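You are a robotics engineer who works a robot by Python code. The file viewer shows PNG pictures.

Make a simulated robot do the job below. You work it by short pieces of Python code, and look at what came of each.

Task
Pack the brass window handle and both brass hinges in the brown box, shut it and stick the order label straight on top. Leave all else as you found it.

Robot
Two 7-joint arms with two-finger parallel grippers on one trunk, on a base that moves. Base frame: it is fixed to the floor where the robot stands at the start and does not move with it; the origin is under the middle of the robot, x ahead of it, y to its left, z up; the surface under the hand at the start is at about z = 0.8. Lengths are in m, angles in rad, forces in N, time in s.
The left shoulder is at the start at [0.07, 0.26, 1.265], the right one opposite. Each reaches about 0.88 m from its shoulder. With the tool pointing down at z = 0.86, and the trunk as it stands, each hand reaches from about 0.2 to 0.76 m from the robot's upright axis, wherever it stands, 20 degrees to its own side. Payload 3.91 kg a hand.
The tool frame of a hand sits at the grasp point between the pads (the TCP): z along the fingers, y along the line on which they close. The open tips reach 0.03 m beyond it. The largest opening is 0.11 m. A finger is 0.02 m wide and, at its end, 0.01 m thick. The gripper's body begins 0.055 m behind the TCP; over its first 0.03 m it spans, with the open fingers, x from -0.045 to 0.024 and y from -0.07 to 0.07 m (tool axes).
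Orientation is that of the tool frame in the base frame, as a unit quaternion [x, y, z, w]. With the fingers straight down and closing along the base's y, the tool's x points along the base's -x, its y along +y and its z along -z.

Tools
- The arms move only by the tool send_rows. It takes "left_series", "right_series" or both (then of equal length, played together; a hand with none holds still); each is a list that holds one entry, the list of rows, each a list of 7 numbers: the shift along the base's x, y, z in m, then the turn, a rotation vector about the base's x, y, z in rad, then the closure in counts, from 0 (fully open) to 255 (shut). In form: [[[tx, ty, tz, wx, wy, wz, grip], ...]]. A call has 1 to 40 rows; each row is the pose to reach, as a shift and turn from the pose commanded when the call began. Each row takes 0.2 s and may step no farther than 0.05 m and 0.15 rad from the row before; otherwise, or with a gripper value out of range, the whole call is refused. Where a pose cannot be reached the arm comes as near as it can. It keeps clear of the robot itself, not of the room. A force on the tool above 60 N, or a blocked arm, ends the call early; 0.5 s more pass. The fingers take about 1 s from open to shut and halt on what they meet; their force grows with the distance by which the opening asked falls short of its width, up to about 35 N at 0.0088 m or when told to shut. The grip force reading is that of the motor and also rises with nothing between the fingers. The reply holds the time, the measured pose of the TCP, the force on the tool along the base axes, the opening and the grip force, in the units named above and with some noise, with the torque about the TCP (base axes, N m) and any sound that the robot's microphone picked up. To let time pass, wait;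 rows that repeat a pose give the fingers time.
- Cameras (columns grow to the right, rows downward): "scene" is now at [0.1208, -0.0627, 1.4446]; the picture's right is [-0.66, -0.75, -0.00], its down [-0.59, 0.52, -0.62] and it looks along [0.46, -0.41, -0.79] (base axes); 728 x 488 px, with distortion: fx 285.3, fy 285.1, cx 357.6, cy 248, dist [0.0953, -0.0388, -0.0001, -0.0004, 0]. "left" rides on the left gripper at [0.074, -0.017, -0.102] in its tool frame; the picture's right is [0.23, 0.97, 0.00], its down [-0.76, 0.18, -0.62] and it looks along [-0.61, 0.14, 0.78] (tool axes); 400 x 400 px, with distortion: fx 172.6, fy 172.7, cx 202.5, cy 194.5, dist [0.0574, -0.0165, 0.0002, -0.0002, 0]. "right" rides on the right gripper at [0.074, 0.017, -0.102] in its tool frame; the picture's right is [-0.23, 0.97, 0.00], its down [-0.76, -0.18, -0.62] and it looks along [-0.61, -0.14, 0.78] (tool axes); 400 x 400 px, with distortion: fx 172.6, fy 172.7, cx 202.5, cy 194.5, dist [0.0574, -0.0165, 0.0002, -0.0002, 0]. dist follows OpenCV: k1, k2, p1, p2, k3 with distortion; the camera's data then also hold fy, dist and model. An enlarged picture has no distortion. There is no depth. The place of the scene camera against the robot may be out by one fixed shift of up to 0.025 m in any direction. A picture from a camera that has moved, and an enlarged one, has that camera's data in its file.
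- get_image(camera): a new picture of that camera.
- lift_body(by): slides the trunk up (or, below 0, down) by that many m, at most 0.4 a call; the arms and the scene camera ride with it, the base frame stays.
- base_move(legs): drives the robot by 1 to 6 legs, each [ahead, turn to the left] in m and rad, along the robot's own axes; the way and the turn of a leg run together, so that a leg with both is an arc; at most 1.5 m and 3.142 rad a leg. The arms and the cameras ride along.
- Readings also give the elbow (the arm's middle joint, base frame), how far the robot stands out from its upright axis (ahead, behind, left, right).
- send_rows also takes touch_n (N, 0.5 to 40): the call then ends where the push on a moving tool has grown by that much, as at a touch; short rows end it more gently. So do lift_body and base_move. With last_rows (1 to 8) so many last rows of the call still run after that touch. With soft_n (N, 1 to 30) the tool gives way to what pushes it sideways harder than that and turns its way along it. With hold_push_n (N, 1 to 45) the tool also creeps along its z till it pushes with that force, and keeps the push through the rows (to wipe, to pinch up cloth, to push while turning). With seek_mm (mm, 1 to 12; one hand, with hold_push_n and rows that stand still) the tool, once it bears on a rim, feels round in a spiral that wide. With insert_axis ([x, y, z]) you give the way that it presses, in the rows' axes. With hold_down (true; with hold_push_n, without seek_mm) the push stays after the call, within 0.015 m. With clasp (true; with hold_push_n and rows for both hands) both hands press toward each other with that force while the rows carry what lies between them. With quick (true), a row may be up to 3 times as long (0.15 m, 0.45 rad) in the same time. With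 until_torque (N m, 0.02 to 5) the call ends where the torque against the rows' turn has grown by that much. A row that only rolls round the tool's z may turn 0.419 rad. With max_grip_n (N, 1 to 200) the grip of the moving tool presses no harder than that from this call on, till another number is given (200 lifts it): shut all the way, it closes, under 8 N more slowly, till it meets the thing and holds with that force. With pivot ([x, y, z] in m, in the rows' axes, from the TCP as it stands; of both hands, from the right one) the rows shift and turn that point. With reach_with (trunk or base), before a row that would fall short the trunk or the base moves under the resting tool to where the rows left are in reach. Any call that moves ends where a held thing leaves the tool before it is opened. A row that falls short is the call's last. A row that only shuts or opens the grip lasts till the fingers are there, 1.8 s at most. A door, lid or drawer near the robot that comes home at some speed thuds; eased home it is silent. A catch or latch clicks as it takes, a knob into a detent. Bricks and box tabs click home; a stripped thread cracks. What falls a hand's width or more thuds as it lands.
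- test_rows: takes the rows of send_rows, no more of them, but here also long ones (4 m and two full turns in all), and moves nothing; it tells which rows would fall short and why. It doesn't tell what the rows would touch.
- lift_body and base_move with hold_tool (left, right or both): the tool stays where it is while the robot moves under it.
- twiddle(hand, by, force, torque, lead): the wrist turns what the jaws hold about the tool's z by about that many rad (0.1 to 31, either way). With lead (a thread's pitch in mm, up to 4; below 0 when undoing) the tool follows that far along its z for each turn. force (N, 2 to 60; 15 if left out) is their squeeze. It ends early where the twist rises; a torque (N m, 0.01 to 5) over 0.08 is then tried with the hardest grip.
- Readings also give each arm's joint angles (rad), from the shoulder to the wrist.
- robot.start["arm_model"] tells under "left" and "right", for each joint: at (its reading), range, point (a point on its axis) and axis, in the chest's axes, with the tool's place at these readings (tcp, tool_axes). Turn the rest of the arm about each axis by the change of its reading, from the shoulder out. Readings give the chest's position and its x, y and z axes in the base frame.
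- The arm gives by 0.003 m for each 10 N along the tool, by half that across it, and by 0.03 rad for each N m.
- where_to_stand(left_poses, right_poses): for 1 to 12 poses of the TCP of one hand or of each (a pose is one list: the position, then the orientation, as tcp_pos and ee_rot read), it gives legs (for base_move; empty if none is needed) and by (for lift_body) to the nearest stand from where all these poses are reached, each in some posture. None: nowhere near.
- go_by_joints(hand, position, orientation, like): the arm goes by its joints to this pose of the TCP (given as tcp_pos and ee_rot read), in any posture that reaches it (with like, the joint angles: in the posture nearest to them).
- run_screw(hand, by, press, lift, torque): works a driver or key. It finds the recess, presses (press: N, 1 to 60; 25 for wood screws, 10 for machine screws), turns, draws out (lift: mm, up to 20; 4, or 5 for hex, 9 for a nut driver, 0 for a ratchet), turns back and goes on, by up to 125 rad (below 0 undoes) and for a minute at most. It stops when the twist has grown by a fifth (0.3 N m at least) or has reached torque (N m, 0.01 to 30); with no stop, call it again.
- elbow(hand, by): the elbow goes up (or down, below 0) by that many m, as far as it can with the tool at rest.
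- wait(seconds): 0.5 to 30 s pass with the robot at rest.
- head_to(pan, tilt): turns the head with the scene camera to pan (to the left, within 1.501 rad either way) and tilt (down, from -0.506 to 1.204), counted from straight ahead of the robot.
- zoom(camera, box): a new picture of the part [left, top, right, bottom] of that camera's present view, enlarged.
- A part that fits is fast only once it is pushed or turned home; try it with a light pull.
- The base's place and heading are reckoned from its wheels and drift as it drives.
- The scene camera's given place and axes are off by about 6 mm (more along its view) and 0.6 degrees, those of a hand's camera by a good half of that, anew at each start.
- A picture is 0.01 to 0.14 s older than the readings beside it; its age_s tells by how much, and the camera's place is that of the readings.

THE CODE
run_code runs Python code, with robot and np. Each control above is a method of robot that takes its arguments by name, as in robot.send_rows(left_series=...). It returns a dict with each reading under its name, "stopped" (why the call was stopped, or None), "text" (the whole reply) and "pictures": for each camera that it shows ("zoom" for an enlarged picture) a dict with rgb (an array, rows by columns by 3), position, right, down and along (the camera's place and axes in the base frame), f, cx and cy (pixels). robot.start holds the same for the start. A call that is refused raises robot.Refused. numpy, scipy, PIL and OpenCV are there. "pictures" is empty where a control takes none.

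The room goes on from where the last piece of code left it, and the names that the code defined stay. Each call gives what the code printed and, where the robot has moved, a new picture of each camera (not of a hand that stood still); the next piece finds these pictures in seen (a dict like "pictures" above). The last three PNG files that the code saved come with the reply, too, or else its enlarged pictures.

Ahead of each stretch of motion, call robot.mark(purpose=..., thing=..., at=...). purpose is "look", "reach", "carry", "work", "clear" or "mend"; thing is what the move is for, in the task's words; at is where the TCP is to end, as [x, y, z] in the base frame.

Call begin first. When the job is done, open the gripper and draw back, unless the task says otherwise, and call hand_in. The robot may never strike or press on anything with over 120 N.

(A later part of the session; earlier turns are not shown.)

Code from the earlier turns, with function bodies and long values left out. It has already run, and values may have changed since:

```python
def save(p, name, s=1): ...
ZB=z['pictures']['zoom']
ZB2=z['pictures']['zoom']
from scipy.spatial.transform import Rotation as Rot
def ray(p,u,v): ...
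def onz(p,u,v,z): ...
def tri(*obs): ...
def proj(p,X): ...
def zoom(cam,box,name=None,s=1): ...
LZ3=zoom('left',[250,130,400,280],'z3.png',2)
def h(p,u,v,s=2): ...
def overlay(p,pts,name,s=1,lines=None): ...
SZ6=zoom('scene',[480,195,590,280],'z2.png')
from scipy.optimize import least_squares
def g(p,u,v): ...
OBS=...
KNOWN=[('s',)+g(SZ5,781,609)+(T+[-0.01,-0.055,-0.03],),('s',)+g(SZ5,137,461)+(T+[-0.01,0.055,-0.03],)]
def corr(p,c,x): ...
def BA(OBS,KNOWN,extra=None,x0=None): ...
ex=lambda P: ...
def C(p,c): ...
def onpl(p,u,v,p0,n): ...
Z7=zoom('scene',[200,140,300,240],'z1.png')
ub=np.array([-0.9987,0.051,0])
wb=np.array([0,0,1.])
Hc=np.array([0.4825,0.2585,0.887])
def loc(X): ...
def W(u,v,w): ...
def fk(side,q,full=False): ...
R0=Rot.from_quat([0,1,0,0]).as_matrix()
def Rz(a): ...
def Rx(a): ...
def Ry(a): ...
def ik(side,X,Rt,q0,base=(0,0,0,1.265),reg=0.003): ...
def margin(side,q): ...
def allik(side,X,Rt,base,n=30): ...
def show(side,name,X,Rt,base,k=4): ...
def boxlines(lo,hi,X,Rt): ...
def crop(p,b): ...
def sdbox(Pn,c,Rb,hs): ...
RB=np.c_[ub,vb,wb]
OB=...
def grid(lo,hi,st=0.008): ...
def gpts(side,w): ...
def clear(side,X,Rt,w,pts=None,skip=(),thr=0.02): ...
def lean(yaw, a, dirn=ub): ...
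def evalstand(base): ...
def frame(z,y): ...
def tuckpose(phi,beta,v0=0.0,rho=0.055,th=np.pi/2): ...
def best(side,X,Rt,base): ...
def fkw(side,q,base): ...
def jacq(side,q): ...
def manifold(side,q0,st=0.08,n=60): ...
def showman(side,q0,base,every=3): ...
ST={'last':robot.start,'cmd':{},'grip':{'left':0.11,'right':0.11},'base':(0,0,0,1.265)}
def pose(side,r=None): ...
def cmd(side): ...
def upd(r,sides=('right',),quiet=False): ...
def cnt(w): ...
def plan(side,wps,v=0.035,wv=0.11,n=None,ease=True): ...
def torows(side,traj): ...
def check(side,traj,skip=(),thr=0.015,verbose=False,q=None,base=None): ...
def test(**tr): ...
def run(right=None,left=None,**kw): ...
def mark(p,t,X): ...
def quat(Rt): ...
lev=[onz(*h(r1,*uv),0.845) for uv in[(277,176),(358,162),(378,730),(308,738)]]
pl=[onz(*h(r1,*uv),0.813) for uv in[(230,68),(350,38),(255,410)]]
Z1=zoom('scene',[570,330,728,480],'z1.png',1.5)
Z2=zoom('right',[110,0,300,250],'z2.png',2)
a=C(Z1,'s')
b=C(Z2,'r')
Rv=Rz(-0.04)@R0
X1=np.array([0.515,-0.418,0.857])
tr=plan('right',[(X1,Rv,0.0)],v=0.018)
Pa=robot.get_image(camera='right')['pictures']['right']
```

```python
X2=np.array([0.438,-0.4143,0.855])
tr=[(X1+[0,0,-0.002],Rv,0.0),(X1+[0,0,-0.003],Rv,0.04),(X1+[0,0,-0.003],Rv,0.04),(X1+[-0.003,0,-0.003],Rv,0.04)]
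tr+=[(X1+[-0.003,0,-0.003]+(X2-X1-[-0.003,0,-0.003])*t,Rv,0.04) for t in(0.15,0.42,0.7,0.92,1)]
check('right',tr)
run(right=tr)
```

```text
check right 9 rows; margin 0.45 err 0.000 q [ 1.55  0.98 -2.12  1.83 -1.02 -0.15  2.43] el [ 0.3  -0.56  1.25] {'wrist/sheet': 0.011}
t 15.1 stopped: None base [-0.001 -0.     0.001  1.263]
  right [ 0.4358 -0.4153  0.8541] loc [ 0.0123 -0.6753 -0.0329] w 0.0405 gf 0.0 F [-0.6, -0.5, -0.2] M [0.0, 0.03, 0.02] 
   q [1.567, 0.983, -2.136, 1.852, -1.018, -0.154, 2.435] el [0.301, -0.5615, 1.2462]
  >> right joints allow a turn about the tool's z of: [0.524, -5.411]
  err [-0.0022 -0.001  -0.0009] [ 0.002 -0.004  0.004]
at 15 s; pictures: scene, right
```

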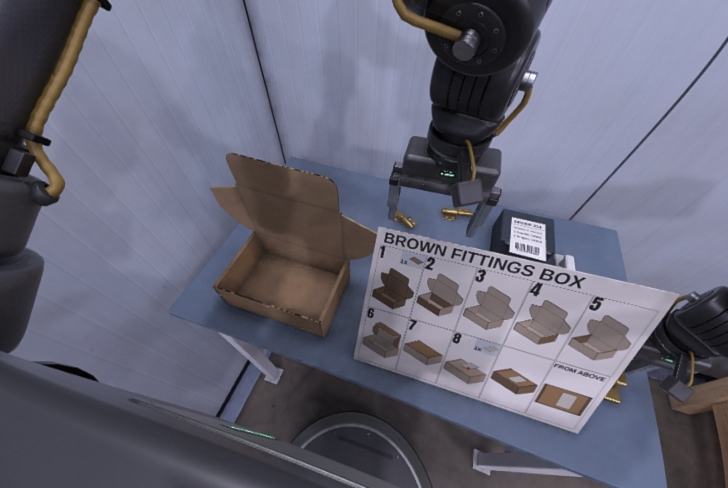

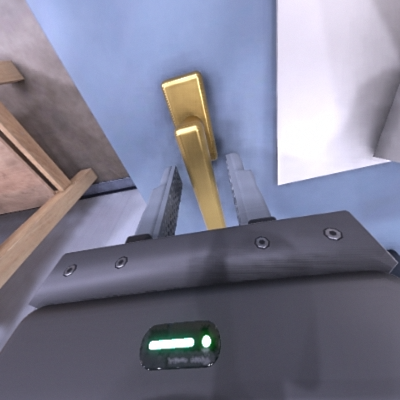

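```python
r=run(right=[(X2,Rv,0.0)],max_grip_n=30)
```

```text
t 16.3 stopped: None base [-0.001 -0.     0.001  1.263]
  right [ 0.4362 -0.4156  0.8542] loc [ 0.0119 -0.6756 -0.0328] w 0.0196 gf 27.3 F [-0.4, 0.7, 1.0] M [0.0, 0.0, -0.04] 
   q [1.566, 0.983, -2.135, 1.848, -1.019, -0.152, 2.431] el [0.301, -0.5615, 1.2462]
  >> right joints allow a turn about the tool's z of: [0.524, -5.411]
  err [-0.0018 -0.0013 -0.0008] [ 0.002 -0.002  0.004]
at 16 s; pictures: scene, right
```

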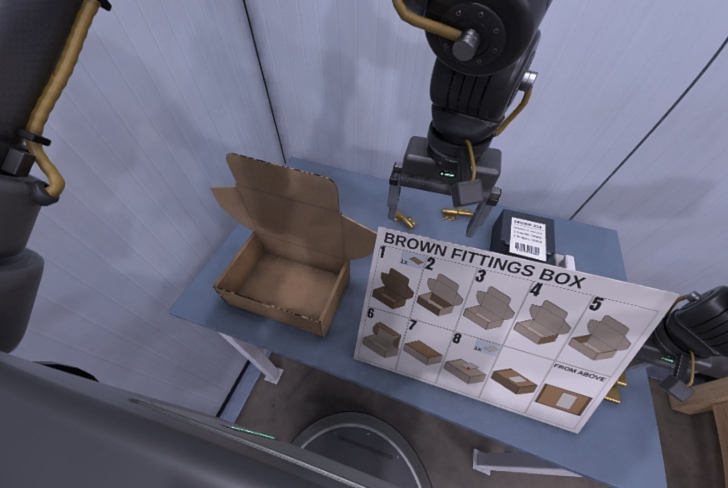

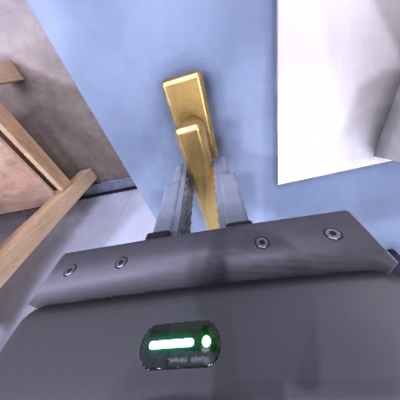

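```python
rp=C(seen['right'],'r')
print([onz(rp,*uv,0.813) for uv in[(161,81),(199,70)]],[onz(rp,*uv,0.845) for uv in[(175,130),(198,124)]])
XL=np.array([0.36,0.09,1.34])
trR=plan('right',[(np.array([0.445,-0.432,0.92]),Rv,0),(np.array([0.47,-0.44,1.06]),Rz(0.1)@Rv,0),(np.array([0.49,-0.41,1.15]),Rz(0.2)@Rv,0)],v=0.033)
trL=plan('left',[(XL,R0,0.11)],n=len(trR))
check('right',trR);qL=check('left',trL);test(right=trR,left=trL)
for hd in(0.35,0.7): 
    X,Rt,pts=fkw('left',qL,(0,0,hd,1.265));print(X,pts[3],clear('left',X,Rt,0.11,pts,thr=0.05))
```

```text
[array([ 0.3695, -0.4255,  0.813 ]), array([ 0.3705, -0.3984,  0.813 ])] [array([ 0.3939, -0.4207,  0.845 ]), array([ 0.3943, -0.4055,  0.845 ])]
check right 12 rows; margin 0.02 err 0.000 q [ 2.29  0.86 -2.17  1.8  -1.45  0.43  2.24] el [ 0.28 -0.53  1.42] {'wrist/sheet': 0.015}
check left 12 rows; margin 0.04 err 0.000 q [ 2.67  0.26 -1.81  1.94 -1.19  1.01 -2.96] el [0.25 0.33 1.59] {}
every row is in reach
[0.308  0.2083 1.3422] [0.1185 0.394  1.5939] {}
[0.2179 0.3013 1.3422] [-0.0238  0.4108  1.5939] {}
at 16 s; pictures: scene
```

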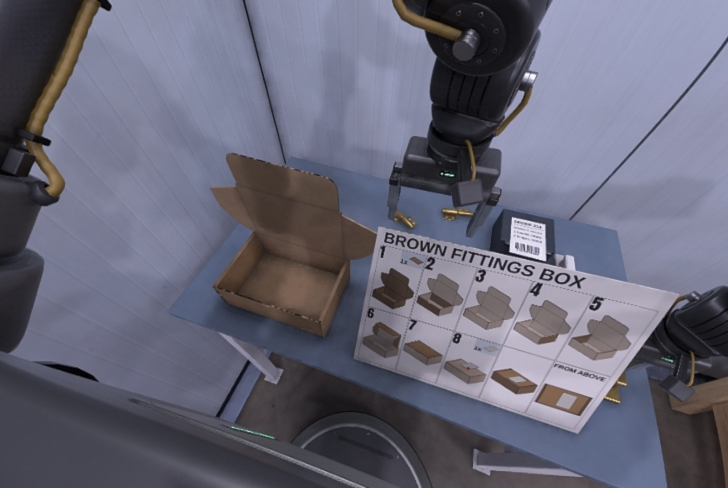

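```python
mark('carry','brass window handle',W(0.098,-0.014,-0.029))
run(right=trR,left=trL)
print(ST['last']['stands out'])
qL=np.array(ST['last']['left_joint angles']);qR=np.array(ST['last']['right_joint angles'])
for hd in(0.2,0.45,0.7):
    for s,q in(('left',qL),('right',qR)):
        X,Rt,pts=fkw(s,q,(0,0,hd,ST['base'][3]));print(s,X,pts[3],clear(s,X,Rt,0.11,pts,thr=0.05))
```

```text
t 19.2 stopped: None base [-0.001 -0.     0.001  1.264]
  right [ 0.4885 -0.4102  1.1494] loc [-0.0401 -0.6675  0.2624] w 0.0196 gf 27.6 F [0.2, 0.1, -1.6] M [0.02, -0.03, -0.01] 
   q [2.347, 0.84, -2.283, 1.826, -1.361, 0.45, 2.265] el [0.2756, -0.5287, 1.4389]
  left [0.3603 0.0913 1.3407] loc [ 0.1135 -0.1732  0.4537] w 0.11 gf 0.0 F [0.0, 0.8, 0.0] M [0.01, 0.02, -0.02] 
   q [2.66, 0.271, -1.796, 1.948, -1.199, 0.998, -2.96] el [0.2507, 0.3355, 1.5929]
  >> left joints allow a turn about the tool's z of: [0.0, -5.934]
  >> right joints allow a turn about the tool's z of: [0.698, -5.236]
  err [-0.0015 -0.0002 -0.0006] [0.002 0.    0.   ]
  err [0.0003 0.0013 0.0007] [0. 0. 0.]
[0.543, 0.284, 0.395, 0.61]
left [0.3345 0.1618 1.3402] [0.1774 0.3755 1.5914] {}
right [ 0.5599 -0.3043  1.1494] [ 0.3757 -0.4605  1.4392] {}
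left [0.2841 0.2395 1.3402] [0.079  0.4077 1.5914] {}
right [ 0.6178 -0.1563  1.1494] [ 0.478  -0.3533  1.4392] {}
left [0.216  0.3023 1.3402] [-0.0243  0.4146  1.5914] {}
right [0.6372 0.0014 1.1494] [ 0.5505 -0.224   1.4392] {}
at 19 s; pictures: scene, right, left
```

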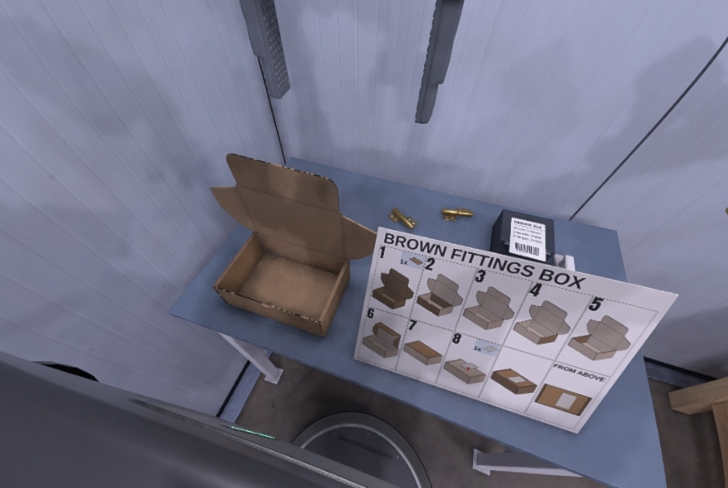

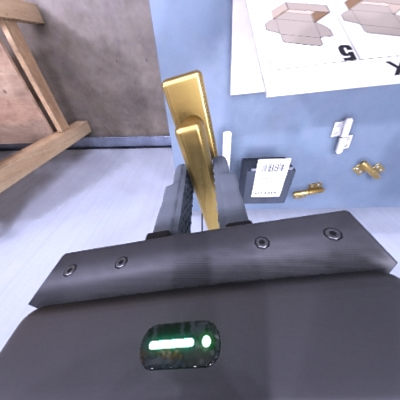

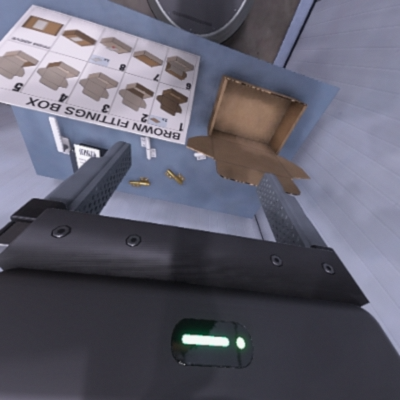

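```python
A_L=zoom('left',[180,65,330,205],'z1.png',2)
A_R=zoom('right',[230,140,310,220],'z2.png',2)
A_R2=zoom('right',[285,140,395,220],'z3.png',2)
A_S=zoom('scene',[380,185,490,245])
A_S2=zoom('scene',[200,140,400,345])
```

```text
at 19 s; pictures: z1.png, z2.png, z3.png
```

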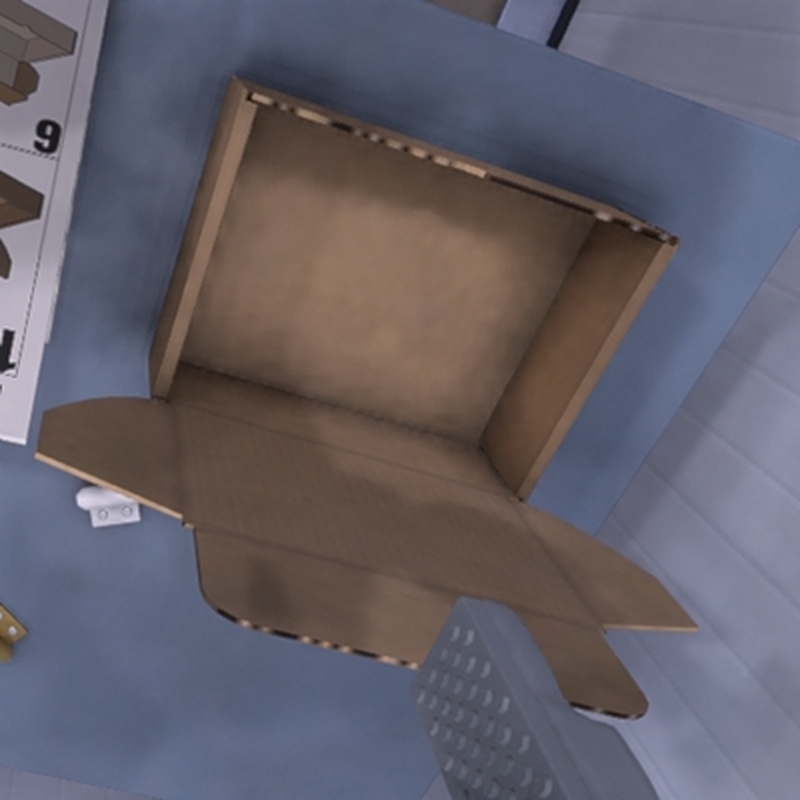

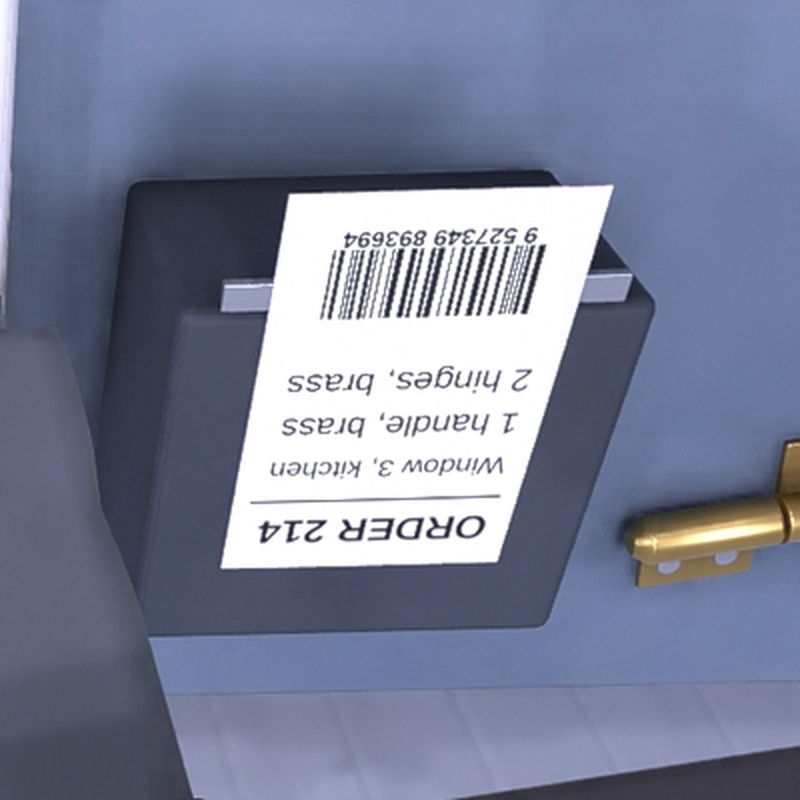

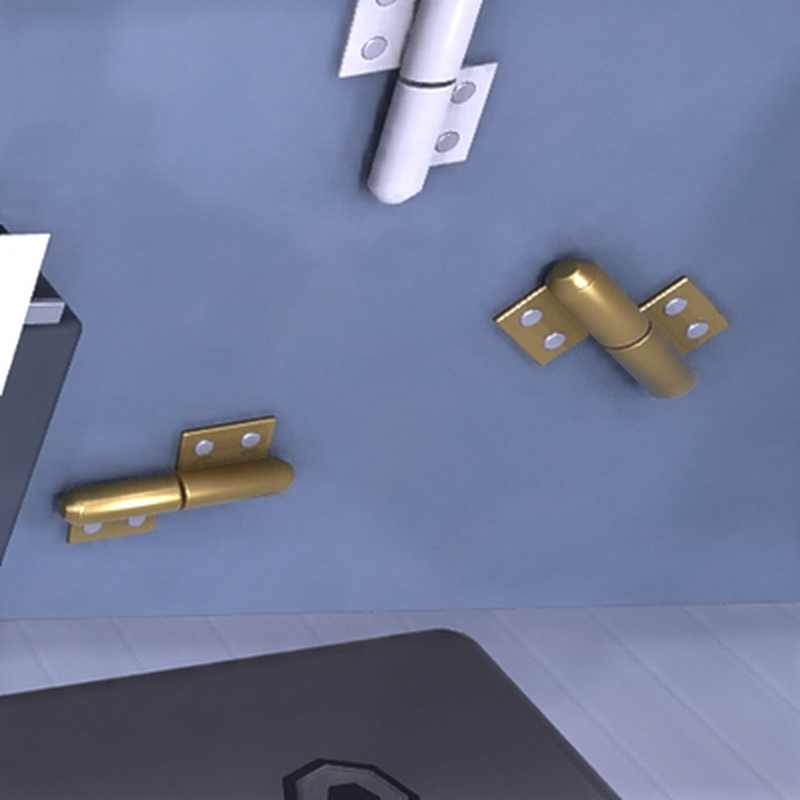

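```python
OBS['hBs1'].append(('r',)+h(A_R2,250,440));OBS['hBs2'].append(('r',)+h(A_R2,204,447))
OBS['hAs1'].append(('r',)+h(A_R2,555,341));OBS['hAs2'].append(('r',)+h(A_R2,532,317));OBS['hAs3'].append(('r',)+h(A_R2,676,306))
OBS['labFL'].append(('r',)+h(A_R,614,184));OBS['labFR'].append(('r',)+h(A_R,288,193))
OBS['labBL']=[('s',SZ6,241,129),('r',)+h(A_R,497,561)];OBS['labBR']=[('s',SZ6,421,171),('r',)+h(A_R,220,569)]
OBS['BLinbot'].append(('l',)+h(A_L,479,446));OBS['FRbot'].append(('l',)+h(A_L,234,74));OBS['lidR'].append(('l',)+h(A_L,187,524))
OBS['FLtop']=[('s',ZB2,55,214),('l',)+h(A_L,680,240)]
OBS['Ltip']=[('s',Z7,173,235),('l',)+h(A_L,698,631)]
OBS['Rtip']=[('l',)+h(LZ3,60,178),('l',)+h(A_L,36,456),('s',ZB,562,214)]
OBS['lidL']=[('s',Z7,294,217),('l',)+h(A_L,604,632)]
OBS['sheetTL'].append(('l',)+h(A_L,27,442))
CX,P,s=BA(OBS,KNOWN,ex)
print(CX.reshape(-1,3),s.cost)
for n in P: print(n,P[n],loc(P[n]),tri(*[(corr(o[1],o[0],CX),)+o[2:] for o in OBS[n]])[1])
al=C(A_L,'l')
print('dust R outline',[loc(onpl(*h(al,*uv),Hc,ub))[1:] for uv in[(163,402),(120,397),(85,400),(46,409),(36,456),(180,517)]])
print('dust L outline',[loc(onpl(*h(al,*uv),Hc,ub))[1:] for uv in[(530,504),(590,531),(650,573),(698,631),(606,628)]])
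mark('carry','brass window handle',W(0.098,-0.014,-0.029))
upd(robot.base_move(legs=[[0,0.7]]),('right','left'));ST['cmd']={}
```

```text
[[ 0.0005  0.0002  0.0003]
 [ 0.0011  0.0054  0.0036]
 [ 0.0033 -0.0013  0.0011]
 [ 0.0019  0.0003 -0.0013]
 [-0.0002 -0.0005 -0.    ]
 [ 0.0064 -0.0003  0.0034]
 [ 0.0005 -0.0093 -0.0037]] 18.85778380115762
hBs1 [ 0.751  -0.069   0.8071] [-0.2849 -0.3134 -0.0799] [0.0004, 0.0002, 0.0008, 0.0006]
hBs2 [ 0.7536 -0.0868  0.8071] [-0.2884 -0.331  -0.0799] [0.0005, 0.0005, 0.0013, 0.0003]
hAs1 [0.7125 0.0322 0.8071] [-0.2413 -0.2143 -0.0799] [0.0004, 0.0005, 0.0002]
hAs2 [0.7009 0.0182 0.8072] [-0.2304 -0.2289 -0.0798] [0.0006, 0.0006, 0.0002]
hAs3 [0.7001 0.0708 0.8071] [-0.2269 -0.1764 -0.0799] [0.0005, 0.0007, 0.0003]
labFL [ 0.6125 -0.2098  0.8779] [-0.1537 -0.461  -0.0091] [0.0005, 0.0004, 0.001]
labFR [ 0.6102 -0.2852  0.8776] [-0.1553 -0.5365 -0.0094] [0.0007, 0.0005, 0.0002]
FRtop [0.3168 0.1456 0.8866] [ 0.1597 -0.1212 -0.0004] [0.0007, 0.0007]
FRbot [0.3171 0.1471 0.8051] [ 0.1595 -0.1197 -0.0819] [0.0002, 0.0001, 0.0003]
BLinbot [0.4832 0.378  0.8087] [ 0.0054  0.1194 -0.0783] [0.001, 0.0003, 0.0008]
BLtop [0.4866 0.3852 0.887 ] [0.0024 0.1267 0.    ] [0.0003, 0.0003]
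sheetTL [0.4438 0.0726 1.0655] [ 0.0292 -0.1876  0.1785] [0.0005, 0.0004, 0.0006]
lidR [0.4782 0.152  1.0385] [-0.0011 -0.1066  0.1515] [0.0008, 0.0005, 0.0004]
hplate [ 0.3241 -0.4114  0.8126] [ 0.124  -0.6771 -0.0744] [0.0, 0.0]
hlever [ 0.3472 -0.4072  0.8431] [ 0.1012 -0.6718 -0.0439] [0.0001, 0.0001]
sheetTR [ 0.4445 -0.3461  1.0662] [ 0.0071 -0.6058  0.1792] [0.0004, 0.0004]
labBL [ 0.7261 -0.2147  0.8789] [-0.2674 -0.4602 -0.0081] [0.0002, 0.0002]
labBR [ 0.7233 -0.2904  0.879 ] [-0.2684 -0.5359 -0.008 ] [0.0001, 0.0001]
FLtop [0.3284 0.3936 0.8872] [0.1608 0.127  0.0002] [0.0005, 0.0005]
Ltip [0.492  0.4512 1.0051] [0.0003 0.193  0.1181] [0.0001, 0.0001]
Rtip [0.4747 0.0778 1.0087] [-0.0015 -0.1809  0.1217] [0.0012, 0.0005, 0.0018]
lidL [0.4869 0.3746 1.0404] [0.0016 0.1161 0.1534] [0.0, 0.0]
dust R outline [array([-0.1132,  0.0011]), array([-0.1398,  0.0134]), array([-0.16  ,  0.0338]), array([-0.1805,  0.0627]), array([-0.1813,  0.1246]), array([-0.1099,  0.1486])]
dust L outline [array([ 0.1359, -0.0068]), array([0.1724, 0.0107]), array([0.1955, 0.0528]), array([0.1934, 0.1175]), array([0.1224, 0.1447])]
t 21.6 stopped: None base [ 0.001 -0.002  0.694  1.264]
  right [ 0.6382 -0.003   1.1483] loc [-0.1688 -0.2532  0.2613] w 0.0196 gf 27.8 F [0.0, -0.6, -2.0] M [0.0, -0.02, -0.03] 
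   q [2.347, 0.841, -2.281, 1.827, -1.363, 0.45, 2.262] el [0.5516, -0.2287, 1.4389]
  left [0.2199 0.3    1.3394] loc [0.2644 0.0281 0.4524] w 0.11 gf 0.0 F [-0.2, 0.4, -0.1] M [0.05, -0.02, 0.0] 
   q [2.66, 0.269, -1.796, 1.948, -1.199, 1.0, -2.958] el [-0.0215, 0.4148, 1.5916]
at 22 s; pictures: scene, right, left
```

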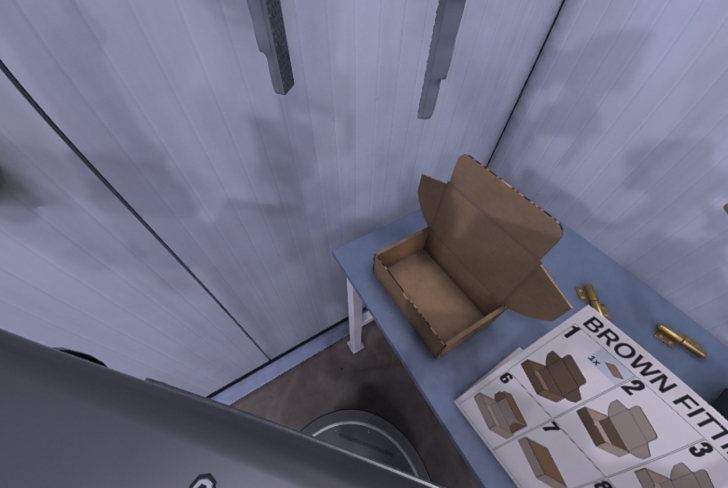

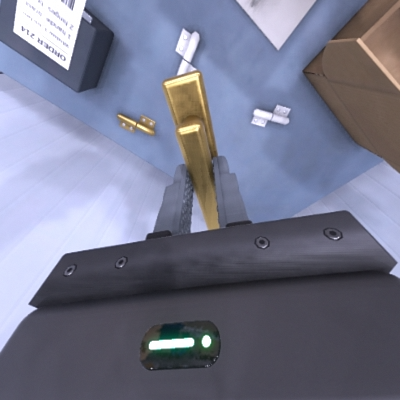

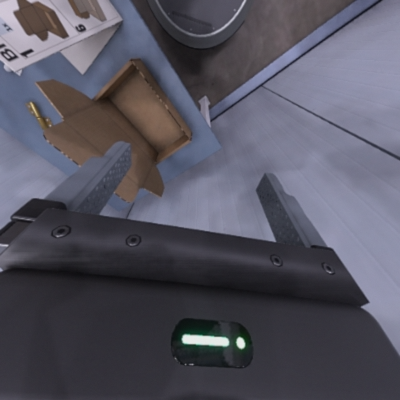

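```python
def corr(p,c,x):
    q=dict(p);M=np.c_[p['right'],p['down'],p['along']]
    i={'s':0,'l':6,'r':12}[c]
    q['position']=np.array(p['position'])+M@x[i:i+3]+(Rz(p.get('hd',0))@x[18:21] if c=='s' else 0)
    M2=M@Rot.from_rotvec(x[i+3:i+6]).as_matrix()
    q['right'],q['down'],q['along']=M2.T
    return q
def zoom(cam,box,name=None,s=1):
    p=dict(robot.zoom(camera=cam,box=box)['pictures']['zoom']);p['hd']=ST['base'][2];p['cam']=cam[0]
    if name: save(p,name,s)
    return p
def CC(p): return corr(p,p['cam'],CX)
names=['FRtop','FRbot','FLtop','BLinbot','BLtop','lidR','lidL','Ltip','Rtip','sheetTL','hAs1','hAs2','hAs3','hBs1','hBs2']
B_S=zoom('scene',[360,145,620,365]);overlay(CC(B_S),[P[n] for n in names],'z1.png',2)
B_L=zoom('left',[20,50,200,210]);overlay(CC(B_L),[P[n] for n in names],'z2.png',2.5)
B_R=zoom('right',[0,0,170,150]);overlay(CC(B_R),[P[n] for n in ['hBs1','hBs2','labBL','labBR','labFL']],'z3.png',2)
```

```text
at 22 s; pictures: z1.png, z2.png, z3.png
```

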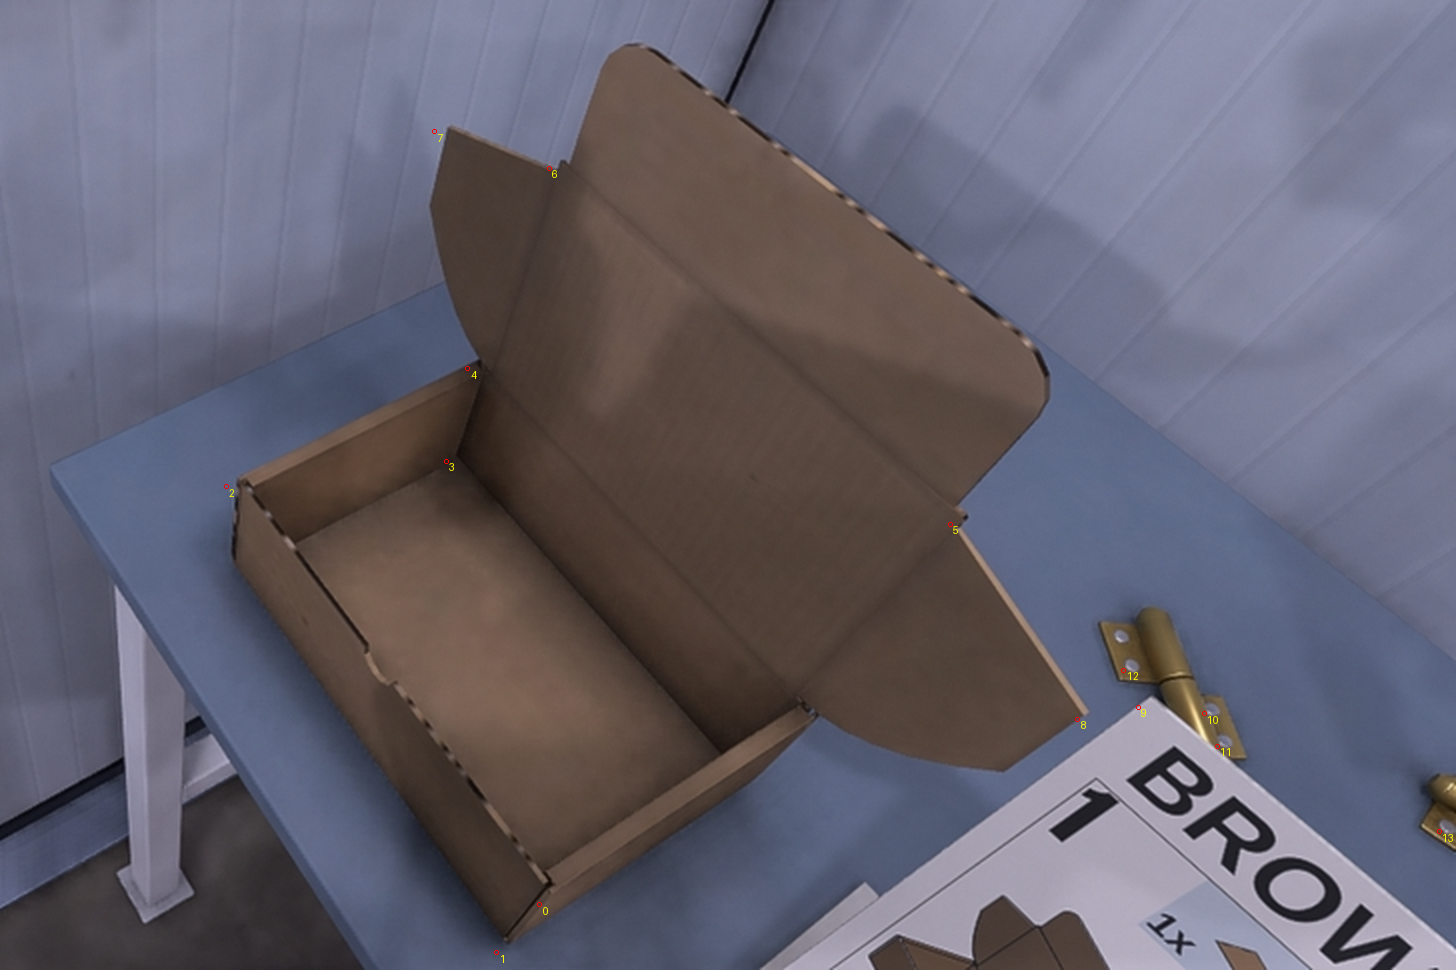

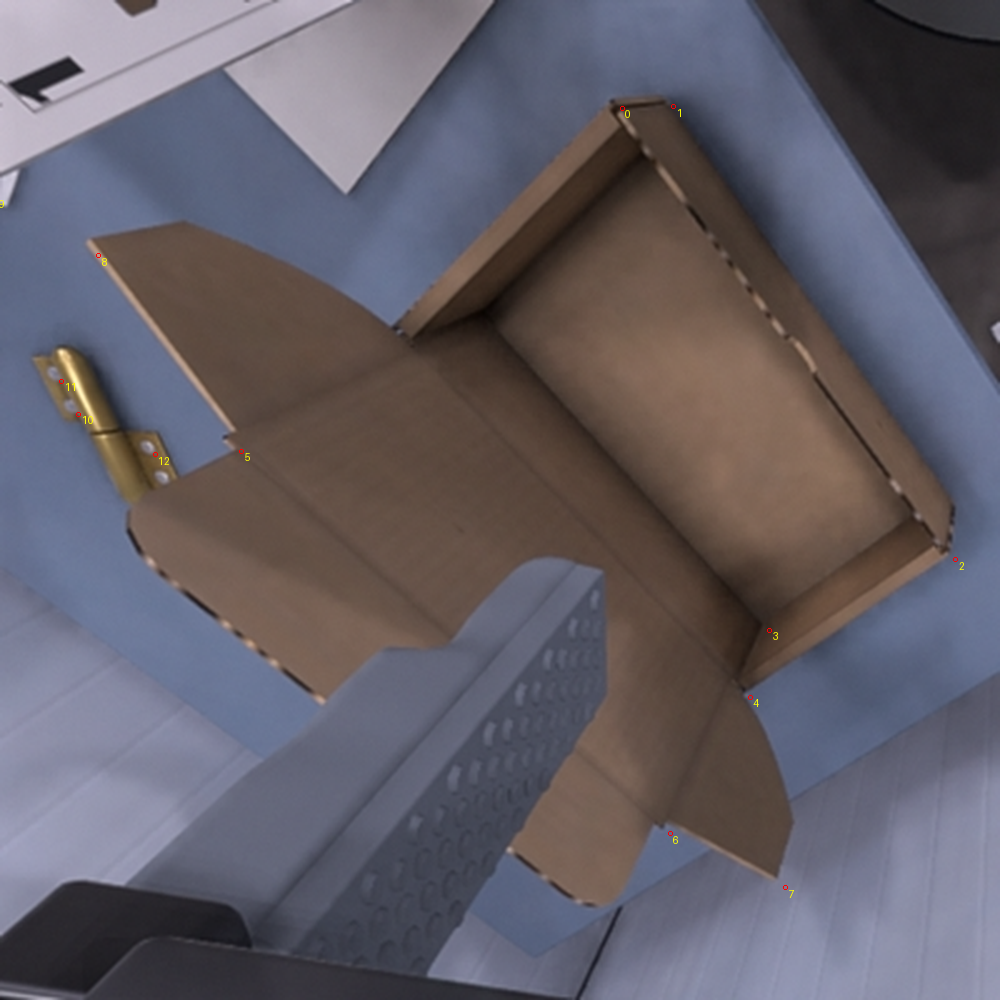

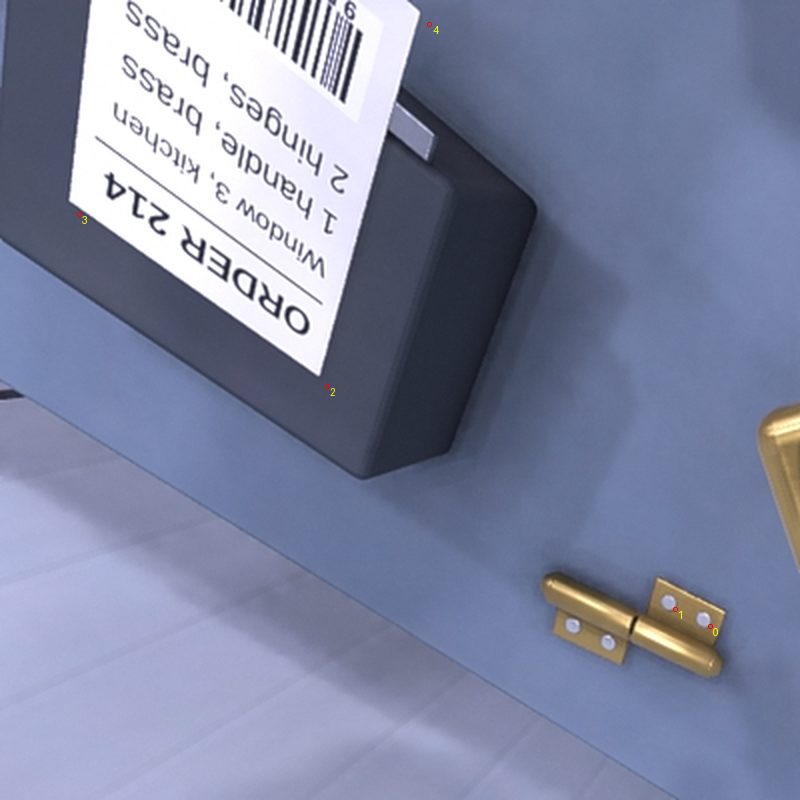

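```python
def k25(p,u,v): return h(p,u,v,2.5)
NEW={'FRbot':[('s',)+h(B_S,508,942),('l',)+k25(B_L,665,99)],
'FRtop':[('s',)+h(B_S,553,893),('l',)+k25(B_L,611,102)],
'FLtop':[('s',)+h(B_S,238,481),('l',)+k25(B_L,949,550)],
'BLinbot':[('s',)+h(B_S,457,456),('l',)+k25(B_L,762,624)],
'lidR':[('s',)+h(B_S,966,516),('l',)+k25(B_L,225,438)],
'lidL':[('s',)+h(B_S,563,160),('l',)+k25(B_L,662,826)],
'Ltip':[('s',)+h(B_S,448,126),('l',)+k25(B_L,779,878)],
'Rtip':[('s',)+h(B_S,1086,714),('l',)+k25(B_L,88,241)],
'sheetTL':[('s',)+h(B_S,1151,697)],
'hAs1':[('s',)+h(B_S,1212,709),('l',)+k25(B_L,71,406)],
'hAs2':[('s',)+h(B_S,1224,741),('l',)+k25(B_L,55,373)],
'hAs3':[('s',)+h(B_S,1132,666),('l',)+k25(B_L,148,448)],
'hBs1':[('s',)+h(B_S,1447,827),('r',)+h(B_R,703,620)],'hBs2':[('r',)+h(B_R,668,603)],
'labBL':[('r',)+h(B_R,320,377)],'labBR':[('r',)+h(B_R,69,203)],'labFL':[('r',)+h(B_R,420,10)]}
names=list(OBS)
def res2(v):
    x=v[:21];dr=v[21:24];Pn=dict(zip(names,v[24:].reshape(-1,3)));r=[]
    for n in names:
        for c,p,u,vv in OBS[n]:
            o,d=ray(corr(p,c,x),u,vv);r+=list(np.cross(Pn[n]-o,d)/0.0008)
        for c,p,u,vv in NEW.get(n,[]):
            o,d=ray(corr(p,c,x),u,vv);r+=list(np.cross(Rz(dr[2])@Pn[n]+[dr[0],dr[1],0]-o,d)/0.0008)
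    for c,p,u,vv,X in KNOWN:
        o,d=ray(corr(p,c,x),u,vv);r+=list(np.cross(X-o,d)/0.0015)
    r+=list(x/np.array([.003,.003,.005,.006,.006,.006]+[.002,.002,.003,.004,.004,.004]*2+[.012]*3))+ex(Pn)
    return np.array(r)
s=least_squares(res2,np.r_[CX,0,0,0,np.array([P[n] for n in names]).ravel()],loss='soft_l1',max_nfev=15)
CX=s.x[:21];dr=s.x[21:24];P0=dict(zip(names,s.x[24:].reshape(-1,3)))
print(CX.reshape(-1,3),dr,s.cost)
def drift(X): return Rz(dr[2])@np.array(X)+[dr[0],dr[1],0]
P={n:drift(P0[n]) for n in names}
vb=P['FLtop']-P['FRtop'];vb[2]=0;vb/=np.linalg.norm(vb);ub=np.cross(wb,vb);BY=float(np.arctan2(-vb[0],vb[1]))
Hc=(P['FLtop']+P['FRtop'])/2-0.160*ub
print('Hc',Hc,'BY',BY,ub)
for n in names: print(n,P[n],loc(P[n]))
```

```text
[[ 0.0005  0.0004  0.0003]
 [ 0.0064  0.006   0.0065]
 [ 0.0027  0.0003  0.0011]
 [-0.0007  0.0024 -0.0058]
 [-0.0022 -0.0008  0.0008]
 [-0.0001  0.0039  0.0007]
 [-0.0012 -0.0093 -0.005 ]] [ 0.0016  0.0007 -0.0032] 89.72940373294682
Hc [0.4857 0.2603 0.8938] BY -0.03664150961712065 [-0.9993  0.0366  0.    ]
hBs1 [ 0.754  -0.0702  0.8083] [-0.2802 -0.3205 -0.0855]
hBs2 [ 0.7564 -0.0883  0.8083] [-0.2833 -0.3385 -0.0854]
hAs1 [0.7161 0.0314 0.8083] [-0.2386 -0.2203 -0.0855]
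hAs2 [0.7044 0.0175 0.8083] [-0.2274 -0.2347 -0.0855]
hAs3 [0.7038 0.07   0.8083] [-0.225  -0.1822 -0.0855]
labFL [ 0.615  -0.2114  0.8777] [-0.1465 -0.4667 -0.016 ]
labFR [ 0.6137 -0.2868  0.8774] [-0.1479 -0.5421 -0.0164]
FRtop [0.3213 0.1448 0.89  ] [ 0.16   -0.1215 -0.0038]
FRbot [0.3213 0.1465 0.807 ] [ 0.1601 -0.1198 -0.0868]
BLinbot [0.4864 0.3752 0.813 ] [ 0.0035  0.1148 -0.0808]
BLtop [0.4895 0.3829 0.8901] [ 0.0007  0.1227 -0.0037]
sheetTL [0.4475 0.0722 1.0661] [ 0.0313 -0.1894  0.1724]
lidR [0.4804 0.15   1.042 ] [ 0.0012 -0.1105  0.1482]
hplate [ 0.3259 -0.4135  0.8065] [ 0.135  -0.6792 -0.0872]
hlever [ 0.349  -0.4092  0.8376] [ 0.112  -0.6741 -0.0562]
sheetTR [ 0.4454 -0.3477  1.0644] [ 0.018  -0.6091  0.1707]
labBL [ 0.7283 -0.2163  0.8793] [-0.2599 -0.4674 -0.0145]
labBR [ 0.7258 -0.2921  0.8787] [-0.2602 -0.5432 -0.0151]
FLtop [0.3302 0.3876 0.8976] [0.16   0.1215 0.0038]
Ltip [0.4923 0.4451 1.0125] [0.0002 0.1849 0.1187]
Rtip [0.478 0.077 1.009] [ 0.001  -0.1835  0.1152]
lidL [0.4882 0.3709 1.0456] [0.0015 0.1106 0.1518]
at 22 s; pictures: none, as the robot has not moved
```

```python
def mk(mode):
    def corr(p,c,x):
        q=dict(p);M=np.c_[p['right'],p['down'],p['along']]
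        i={'s':0,'l':6,'r':12}[c]
        sh=0
        if c=='s': sh={'robot':Rz(p.get('hd',0)),'world':np.eye(3)}[mode]@x[18:21]
        q['position']=np.array(p['position'])+M@x[i:i+3]+sh
        M2=M@Rot.from_rotvec(x[i+3:i+6]).as_matrix()
        q['right'],q['down'],q['along']=M2.T
        return q
    return corr
sol={}
for mode in('world','robot'):
    corr=mk(mode)
    s=least_squares(res2,np.r_[CX,0,0,0,np.array([P0[n] for n in names]).ravel()],loss='soft_l1',max_nfev=25)
    sol[mode]=s;print(mode,s.cost,s.x[:24].reshape(-1,3))
    x=s.x[:21];d_=s.x[21:24];Pn=dict(zip(names,s.x[24:].reshape(-1,3)))
    for n in names:
        e=[np.linalg.norm(np.cross(Pn[n]-ray(corr(p,c,x),u,v)[0],ray(corr(p,c,x),u,v)[1])) for c,p,u,v in OBS[n]]
        e2=[np.linalg.norm(np.cross(Rz(d_[2])@Pn[n]+[d_[0],d_[1],0]-ray(corr(p,c,x),u,v)[0],ray(corr(p,c,x),u,v)[1])) for c,p,u,v in NEW.get(n,[])]
        print(' ',n,Pn[n],(np.array(e)*1e3).round(1),(np.array(e2)*1e3).round(1))
```

```text
world 31.15749234760571 [[-0.0028  0.0007 -0.0004]
 [-0.0005  0.0053  0.0035]
 [ 0.0036 -0.0016  0.0018]
 [ 0.0024 -0.0008 -0.0015]
 [-0.      0.0001 -0.0006]
 [ 0.0087 -0.0024  0.0033]
 [ 0.0034 -0.0124 -0.0046]
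 [-0.0005 -0.0039 -0.002 ]]
  hBs1 [ 0.7512 -0.0694  0.806 ] [0.4 0.3 0.9 0.7] [0.4 0.3]
  hBs2 [ 0.7539 -0.0871  0.8059] [0.2 0.4 1.6 0.2] [0.3]
  hAs1 [0.7126 0.0318 0.806 ] [0.4 0.4 0.3] [0.1 0.1]
  hAs2 [0.7009 0.0179 0.806 ] [0.2 0.8 0.5] [0.2 0.2]
  hAs3 [0.7002 0.0704 0.806 ] [0.5 0.6 0.3] [0.5 0.5]
  labFL [ 0.6124 -0.2098  0.8771] [0.4 0.1 1.1] [0.4]
  labFR [ 0.6103 -0.2855  0.8768] [0.5 0.6 0.1] []
  FRtop [0.3179 0.1453 0.8869] [2.1 0.1] [0.2 1. ]
  FRbot [0.3175 0.1467 0.8053] [0.3 0.4 0.8] [0.6 0.7]
  BLinbot [0.4828 0.376  0.8096] [0.9 0.5 0.9] [0.2 0.7]
  BLtop [0.4863 0.3838 0.8871] [0.4 0.3] []
  sheetTL [0.4437 0.0724 1.0652] [0.6 0.3 0.6] [0.1]
  lidR [0.4775 0.1508 1.0395] [0.9 0.2 1. ] [0.4 0.3]
  hplate [ 0.3238 -0.4114  0.8128] [0.5 0.5] []
  hlever [ 0.3469 -0.4072  0.8431] [0.6 0.6] []
  sheetTR [ 0.4448 -0.3458  1.066 ] [0.3 0.3] []
  labBL [ 0.7266 -0.2148  0.8774] [0.3 0.4] [0.4]
  labBR [ 0.7237 -0.2908  0.8777] [0.1 0.1] [0.1]
  FLtop [0.3275 0.3911 0.8891] [0.6 0.9] [0.3 0.8]
  Ltip [0.4903 0.4482 1.0067] [0.1 0.6] [0.5 1.8]
  Rtip [0.4747 0.0774 1.0068] [0.3 0.3 2.6] [0.7 0.5]
  lidL [0.4861 0.3731 1.0411] [0.4 0.1] [1.  0.7]
robot 89.7294037330479 [[ 0.0005  0.0004  0.0003]
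 [ 0.0064  0.006   0.0065]
 [ 0.0027  0.0003  0.0011]
 [-0.0007  0.0024 -0.0058]
 [-0.0022 -0.0008  0.0008]
 [-0.0001  0.0039  0.0007]
 [-0.0012 -0.0093 -0.005 ]
 [ 0.0016  0.0007 -0.0032]]
  hBs1 [ 0.7526 -0.0685  0.8083] [0.3 1.5 1.1 1. ] [1.  1.5]
  hBs2 [ 0.7551 -0.0866  0.8083] [0.2 2.2 1.6 0.7] [1.]
  hAs1 [0.7144 0.033  0.8083] [0.6 0.8 0.2] [0.7 0.3]
  hAs2 [0.7027 0.019  0.8083] [0.6 1.1 0.2] [0.9 0.2]
  hAs3 [0.702  0.0715 0.8083] [0.4 0.5 0.4] [0.4 0.1]
  labFL [ 0.6141 -0.2101  0.8777] [1.1 0.3 1.6] [0.4]
  labFR [ 0.613  -0.2856  0.8774] [2.4 2.1 0.1] []
  FRtop [0.3193 0.1451 0.89  ] [3.4 1.1] [2.5 1.1]
  FRbot [0.3192 0.1468 0.807 ] [1.2 1.  0.5] [3.4 1.8]
  BLinbot [0.4836 0.376  0.813 ] [0.3 0.8 1.4] [2.9 1.6]
  BLtop [0.4866 0.3838 0.8901] [1.  0.8] []
  sheetTL [0.4457 0.0729 1.0661] [2.1 0.5 1.6] [0.5]
  lidR [0.4784 0.1508 1.042 ] [2.2 0.4 1.8] [1.1 1.4]
  hplate [ 0.3257 -0.4132  0.8065] [0.3 0.3] []
  hlever [ 0.3488 -0.4089  0.8376] [0.3 0.3] []
  sheetTR [ 0.4449 -0.347   1.0644] [0.2 0.2] []
  labBL [ 0.7274 -0.2147  0.8793] [0.8 1.3] [0.5]
  labBR [ 0.7252 -0.2905  0.8787] [1.1 1.3] [0.5]
  FLtop [0.3274 0.3879 0.8976] [0.9 1.9] [1.5 3. ]
  Ltip [0.4893 0.4459 1.0125] [0.6 0.7] [2.1 3.9]
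  Rtip [0.4761 0.0778 1.009 ] [0.7 1.4 1.9] [0.5 1.8]
  lidL [0.4854 0.3718 1.0456] [0.9 0.6] [2.4 2.2]
at 22 s; pictures: none, as the robot has not moved
```

```python
corr=mk('world');s=sol['world'];CX=s.x[:21];dr=s.x[21:24];P0=dict(zip(names,s.x[24:].reshape(-1,3)))
P={n:drift(P0[n]) for n in names}
vb=(P['FLtop']-P['FRtop'])+(P['Ltip']-P['Rtip'])*1.0;vb[2]=0;vb/=np.linalg.norm(vb);ub=np.cross(wb,vb);BY=float(np.arctan2(-vb[0],vb[1]))
Hc=(P['lidL']+P['lidR'])/2;Hc[2]=0.887
print('Hc',Hc,'BY',BY,ub)
for n in names: print(n,P[n],loc(P[n]))
def setOB():
    global RB
    RB=np.c_[ub,vb,wb]
    OB.update({'lid':(W(0,0,0.076),RB,np.array([0.002,0.113,0.077])),'tuck':(W(0,0,0.19),RB,np.array([0.002,0.108,0.04])),
    'dustR':(W(0,-0.15,0.07),RB,np.array([0.002,0.038,0.07])),'dustL':(W(0,0.15,0.07),RB,np.array([0.002,0.038,0.07])),
    'front':(W(0.157,0,-0.04),RB,np.array([0.002,0.123,0.04])),'back':(W(0,0,-0.04),RB,np.array([0.002,0.123,0.04])),
    'sideL':(W(0.079,0.119,-0.04),RB,np.array([0.08,0.005,0.04])),'sideR':(W(0.079,-0.119,-0.04),RB,np.array([0.08,0.005,0.04]))})
setOB()
for k in('sheet','wallL','wallB','disp','whandle'): OB[k]=(drift(OB[k][0]),)+OB[k][1:]
OB['table']=(np.array([0.547,0,0.788]),)+OB['table'][1:]
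def lean(yaw,a,dirn=None):
    dirn=ub if dirn is None else dirn
    return Rot.from_rotvec(np.cross([0,0,1],dirn)*a).as_matrix()@Rz(yaw)@R0
Rb=Rz(BY+np.pi/2)@R0
Xb=W(0.098,-0.012,-0.010)
tr=plan('right',[(np.array([0.52,0.035,1.165]),Rz(1.15)@R0,0),(W(0.10,-0.07,0.24),Rz(1.45)@R0,0),(W(0.10,-0.018,0.13),Rb,0),(Xb,Rb,0)],v=0.035)
check('right',tr,verbose=True,thr=0.03);test(right=tr)
HP=grid([-0.078,-0.014,0.01],[0.066,0.014,0.049])
print([round(min(sdbox(HP@Rt.T+X,*OB[k]).min() for k in OB),3) for X,Rt,w in tr])
```

```text
Hc [0.4818 0.2571 0.887 ] BY -0.04293202818206299 [-0.9991  0.0429  0.    ]
hBs1 [ 0.7505 -0.0748  0.806 ] [-0.2827 -0.32   -0.081 ]
hBs2 [ 0.7532 -0.0925  0.8059] [-0.2862 -0.3376 -0.0811]
hAs1 [0.7121 0.0265 0.806 ] [-0.24   -0.2205 -0.081 ]
hAs2 [0.7004 0.0126 0.806 ] [-0.2289 -0.2349 -0.081 ]
hAs3 [0.6999 0.0651 0.806 ] [-0.2261 -0.1824 -0.081 ]
labFL [ 0.6115 -0.215   0.8771] [-0.1498 -0.4661 -0.0099]
labFR [ 0.6091 -0.2907  0.8768] [-0.1507 -0.5418 -0.0102]
FRtop [0.3177 0.1408 0.8869] [ 0.1589 -0.1232 -0.0001]
FRbot [0.3173 0.1421 0.8053] [ 0.1594 -0.1219 -0.0817]
BLinbot [0.483  0.3711 0.8096] [ 0.0037  0.114  -0.0774]
BLtop [0.4866 0.3789 0.8871] [0.0004 0.122  0.0001]
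sheetTL [0.4434 0.0676 1.0652] [ 0.0303 -0.191   0.1782]
lidR [0.4773 0.1459 1.0395] [-0.0003 -0.1112  0.1525]
hplate [ 0.3224 -0.416   0.8128] [ 0.1304 -0.6793 -0.0742]
hlever [ 0.3456 -0.4118  0.8431] [ 0.1074 -0.6741 -0.0439]
sheetTR [ 0.4435 -0.3506  1.066 ] [ 0.0121 -0.6087  0.179 ]
labBL [ 0.7256 -0.2202  0.8774] [-0.2641 -0.4664 -0.0096]
labBR [ 0.7226 -0.2961  0.8777] [-0.2643 -0.5424 -0.0093]
FLtop [0.3278 0.3865 0.8891] [0.1594 0.1227 0.0021]
Ltip [0.4907 0.4433 1.0067] [-0.0009  0.1865  0.1197]
Rtip [0.4743 0.0726 1.0068] [-0.0005 -0.1847  0.1198]
lidL [0.4863 0.3682 1.0411] [0.0003 0.1112 0.1541]
   [ 0.626 -0.001  1.151] [ 2.35  0.84 -2.27  1.87 -1.36  0.45  2.27] 0.0 {}
   [0.601 0.004 1.156] [ 2.38  0.84 -2.24  1.96 -1.35  0.46  2.31] 0.0 {}
   [0.568 0.014 1.161] [ 2.39  0.82 -2.2   2.07 -1.33  0.47  2.37] 0.0 {}
   [0.539 0.026 1.164] [ 2.4   0.78 -2.15  2.16 -1.3   0.49  2.43] 0.0 {}
   [0.512 0.04  1.165] [ 2.39  0.74 -2.11  2.22 -1.26  0.49  2.49] 0.0 {}
   [0.483 0.06  1.163] [ 2.37  0.67 -2.06  2.27 -1.21  0.49  2.57] 0.0 {}
   [0.454 0.085 1.159] [ 2.34  0.58 -2.01  2.29 -1.16  0.48  2.65] 0.0 {}
   [0.426 0.113 1.154] [ 2.31  0.48 -1.97  2.28 -1.12  0.47  2.71] 0.0 {}
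   [0.403 0.141 1.147] [ 2.27  0.39 -1.94  2.25 -1.09  0.45  2.74] 0.0 {}
   [0.386 0.167 1.138] [ 2.24  0.3  -1.93  2.2  -1.08  0.43  2.74] 0.0 {}
   [0.379 0.189 1.129] [ 2.21  0.24 -1.93  2.14 -1.07  0.42  2.71] 0.0 {}
   [0.379 0.207 1.111] [ 2.17  0.19 -1.96  2.08 -1.06  0.39  2.66] 0.0 {}
   [0.38  0.225 1.081] [ 2.1   0.15 -1.99  2.02 -1.04  0.33  2.61] 0.0 {}
   [0.381 0.238 1.045] [ 2.03  0.1  -2.04  1.97 -1.02  0.27  2.57] 0.0 {}
   [0.381 0.244 1.011] [ 1.96  0.08 -2.08  1.93 -1.    0.21  2.55] 0.0 {}
   [0.382 0.246 0.979] [ 1.89  0.06 -2.11  1.9  -0.98  0.15  2.53] 0.0 {}
   [0.382 0.248 0.947] [ 1.83  0.04 -2.15  1.86 -0.96  0.09  2.51] 0.0 {}
   [0.383 0.249 0.913] [ 1.76  0.02 -2.19  1.81 -0.94  0.05  2.48] 0.0 {}
   [0.383 0.249 0.889] [ 1.71  0.01 -2.21  1.77 -0.92  0.02  2.46] 0.0 {}
   [0.383 0.249 0.877] [ 1.68  0.   -2.23  1.75 -0.91  0.    2.44] 0.0 {}
check right 20 rows; margin 0.11 err 0.000 q [ 1.68  0.   -2.23  1.75 -0.91  0.    2.44] el [0.5  0.1  1.29] {}
every row is in reach
[np.float64(0.131), np.float64(0.111), np.float64(0.089), np.float64(0.07), np.float64(0.056), np.float64(0.02), np.float64(-0.0), np.float64(0.018), np.float64(0.046), np.float64(0.065), np.float64(0.077), np.float64(0.08), np.float64(0.083), np.float64(0.084), np.float64(0.081), np.float64(0.054), np.float64(0.036), np.float64(0.036), np.float64(0.036), np.float64(0.024)]
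at 22 s; pictures: scene
```

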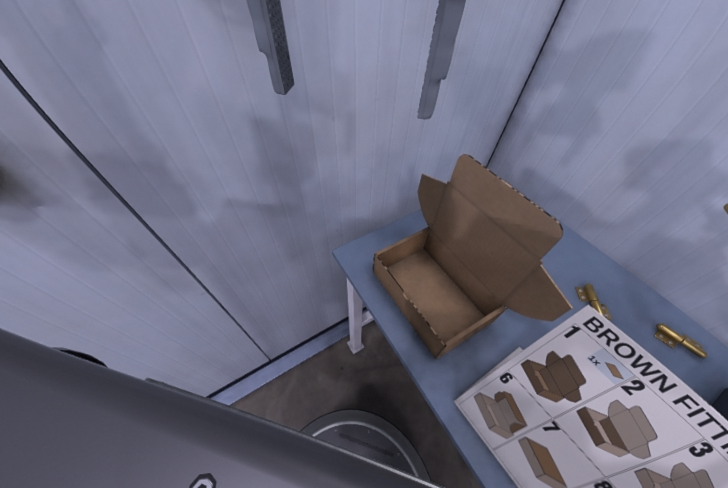

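```python
tr=plan('right',[(np.array([0.49,0.005,1.17]),Rz(1.15)@R0,0),(W(0.10,-0.13,0.255),Rz(1.42)@R0,0),(W(0.10,-0.02,0.13),Rb,0),(W(0.098,-0.012,-0.020),Rb,0)],v=0.035)
check('right',tr,thr=0.03)
cl=[round(float(min(sdbox(HP@Rt.T+X,*OB[k]).min() for k in OB)),3) for X,Rt,w in tr];print(cl)
assert min(cl[:-2])>0.02
run(right=tr)
```

```text
check right 21 rows; margin 0.05 err 0.000 q [ 1.67 -0.01 -2.25  1.73 -0.88 -0.    2.44] el [0.49 0.11 1.28] {'fore/tuck': 0.027}
[0.13, 0.108, 0.084, 0.066, 0.055, 0.052, 0.046, 0.034, 0.053, 0.065, 0.063, 0.062, 0.073, 0.084, 0.084, 0.074, 0.049, 0.034, 0.035, 0.027, 0.014]
t 26.3 stopped: None base [ 0.001 -0.002  0.694  1.265]
  right [0.3841 0.2494 0.8689] loc [ 0.0973 -0.0119 -0.0181] w 0.0196 gf 27.7 F [-0.6, 0.6, -2.6] M [0.03, 0.02, -0.03] 
   q [1.632, 0.024, -2.178, 1.728, -0.965, -0.028, 2.412] el [0.5009, 0.0981, 1.2697]
  >> right joints allow a turn about the tool's z of: [0.698, -5.585]
  err [0.0007 0.0001 0.0019] [-0.003 -0.003 -0.002]
at 26 s; pictures: scene, right
```

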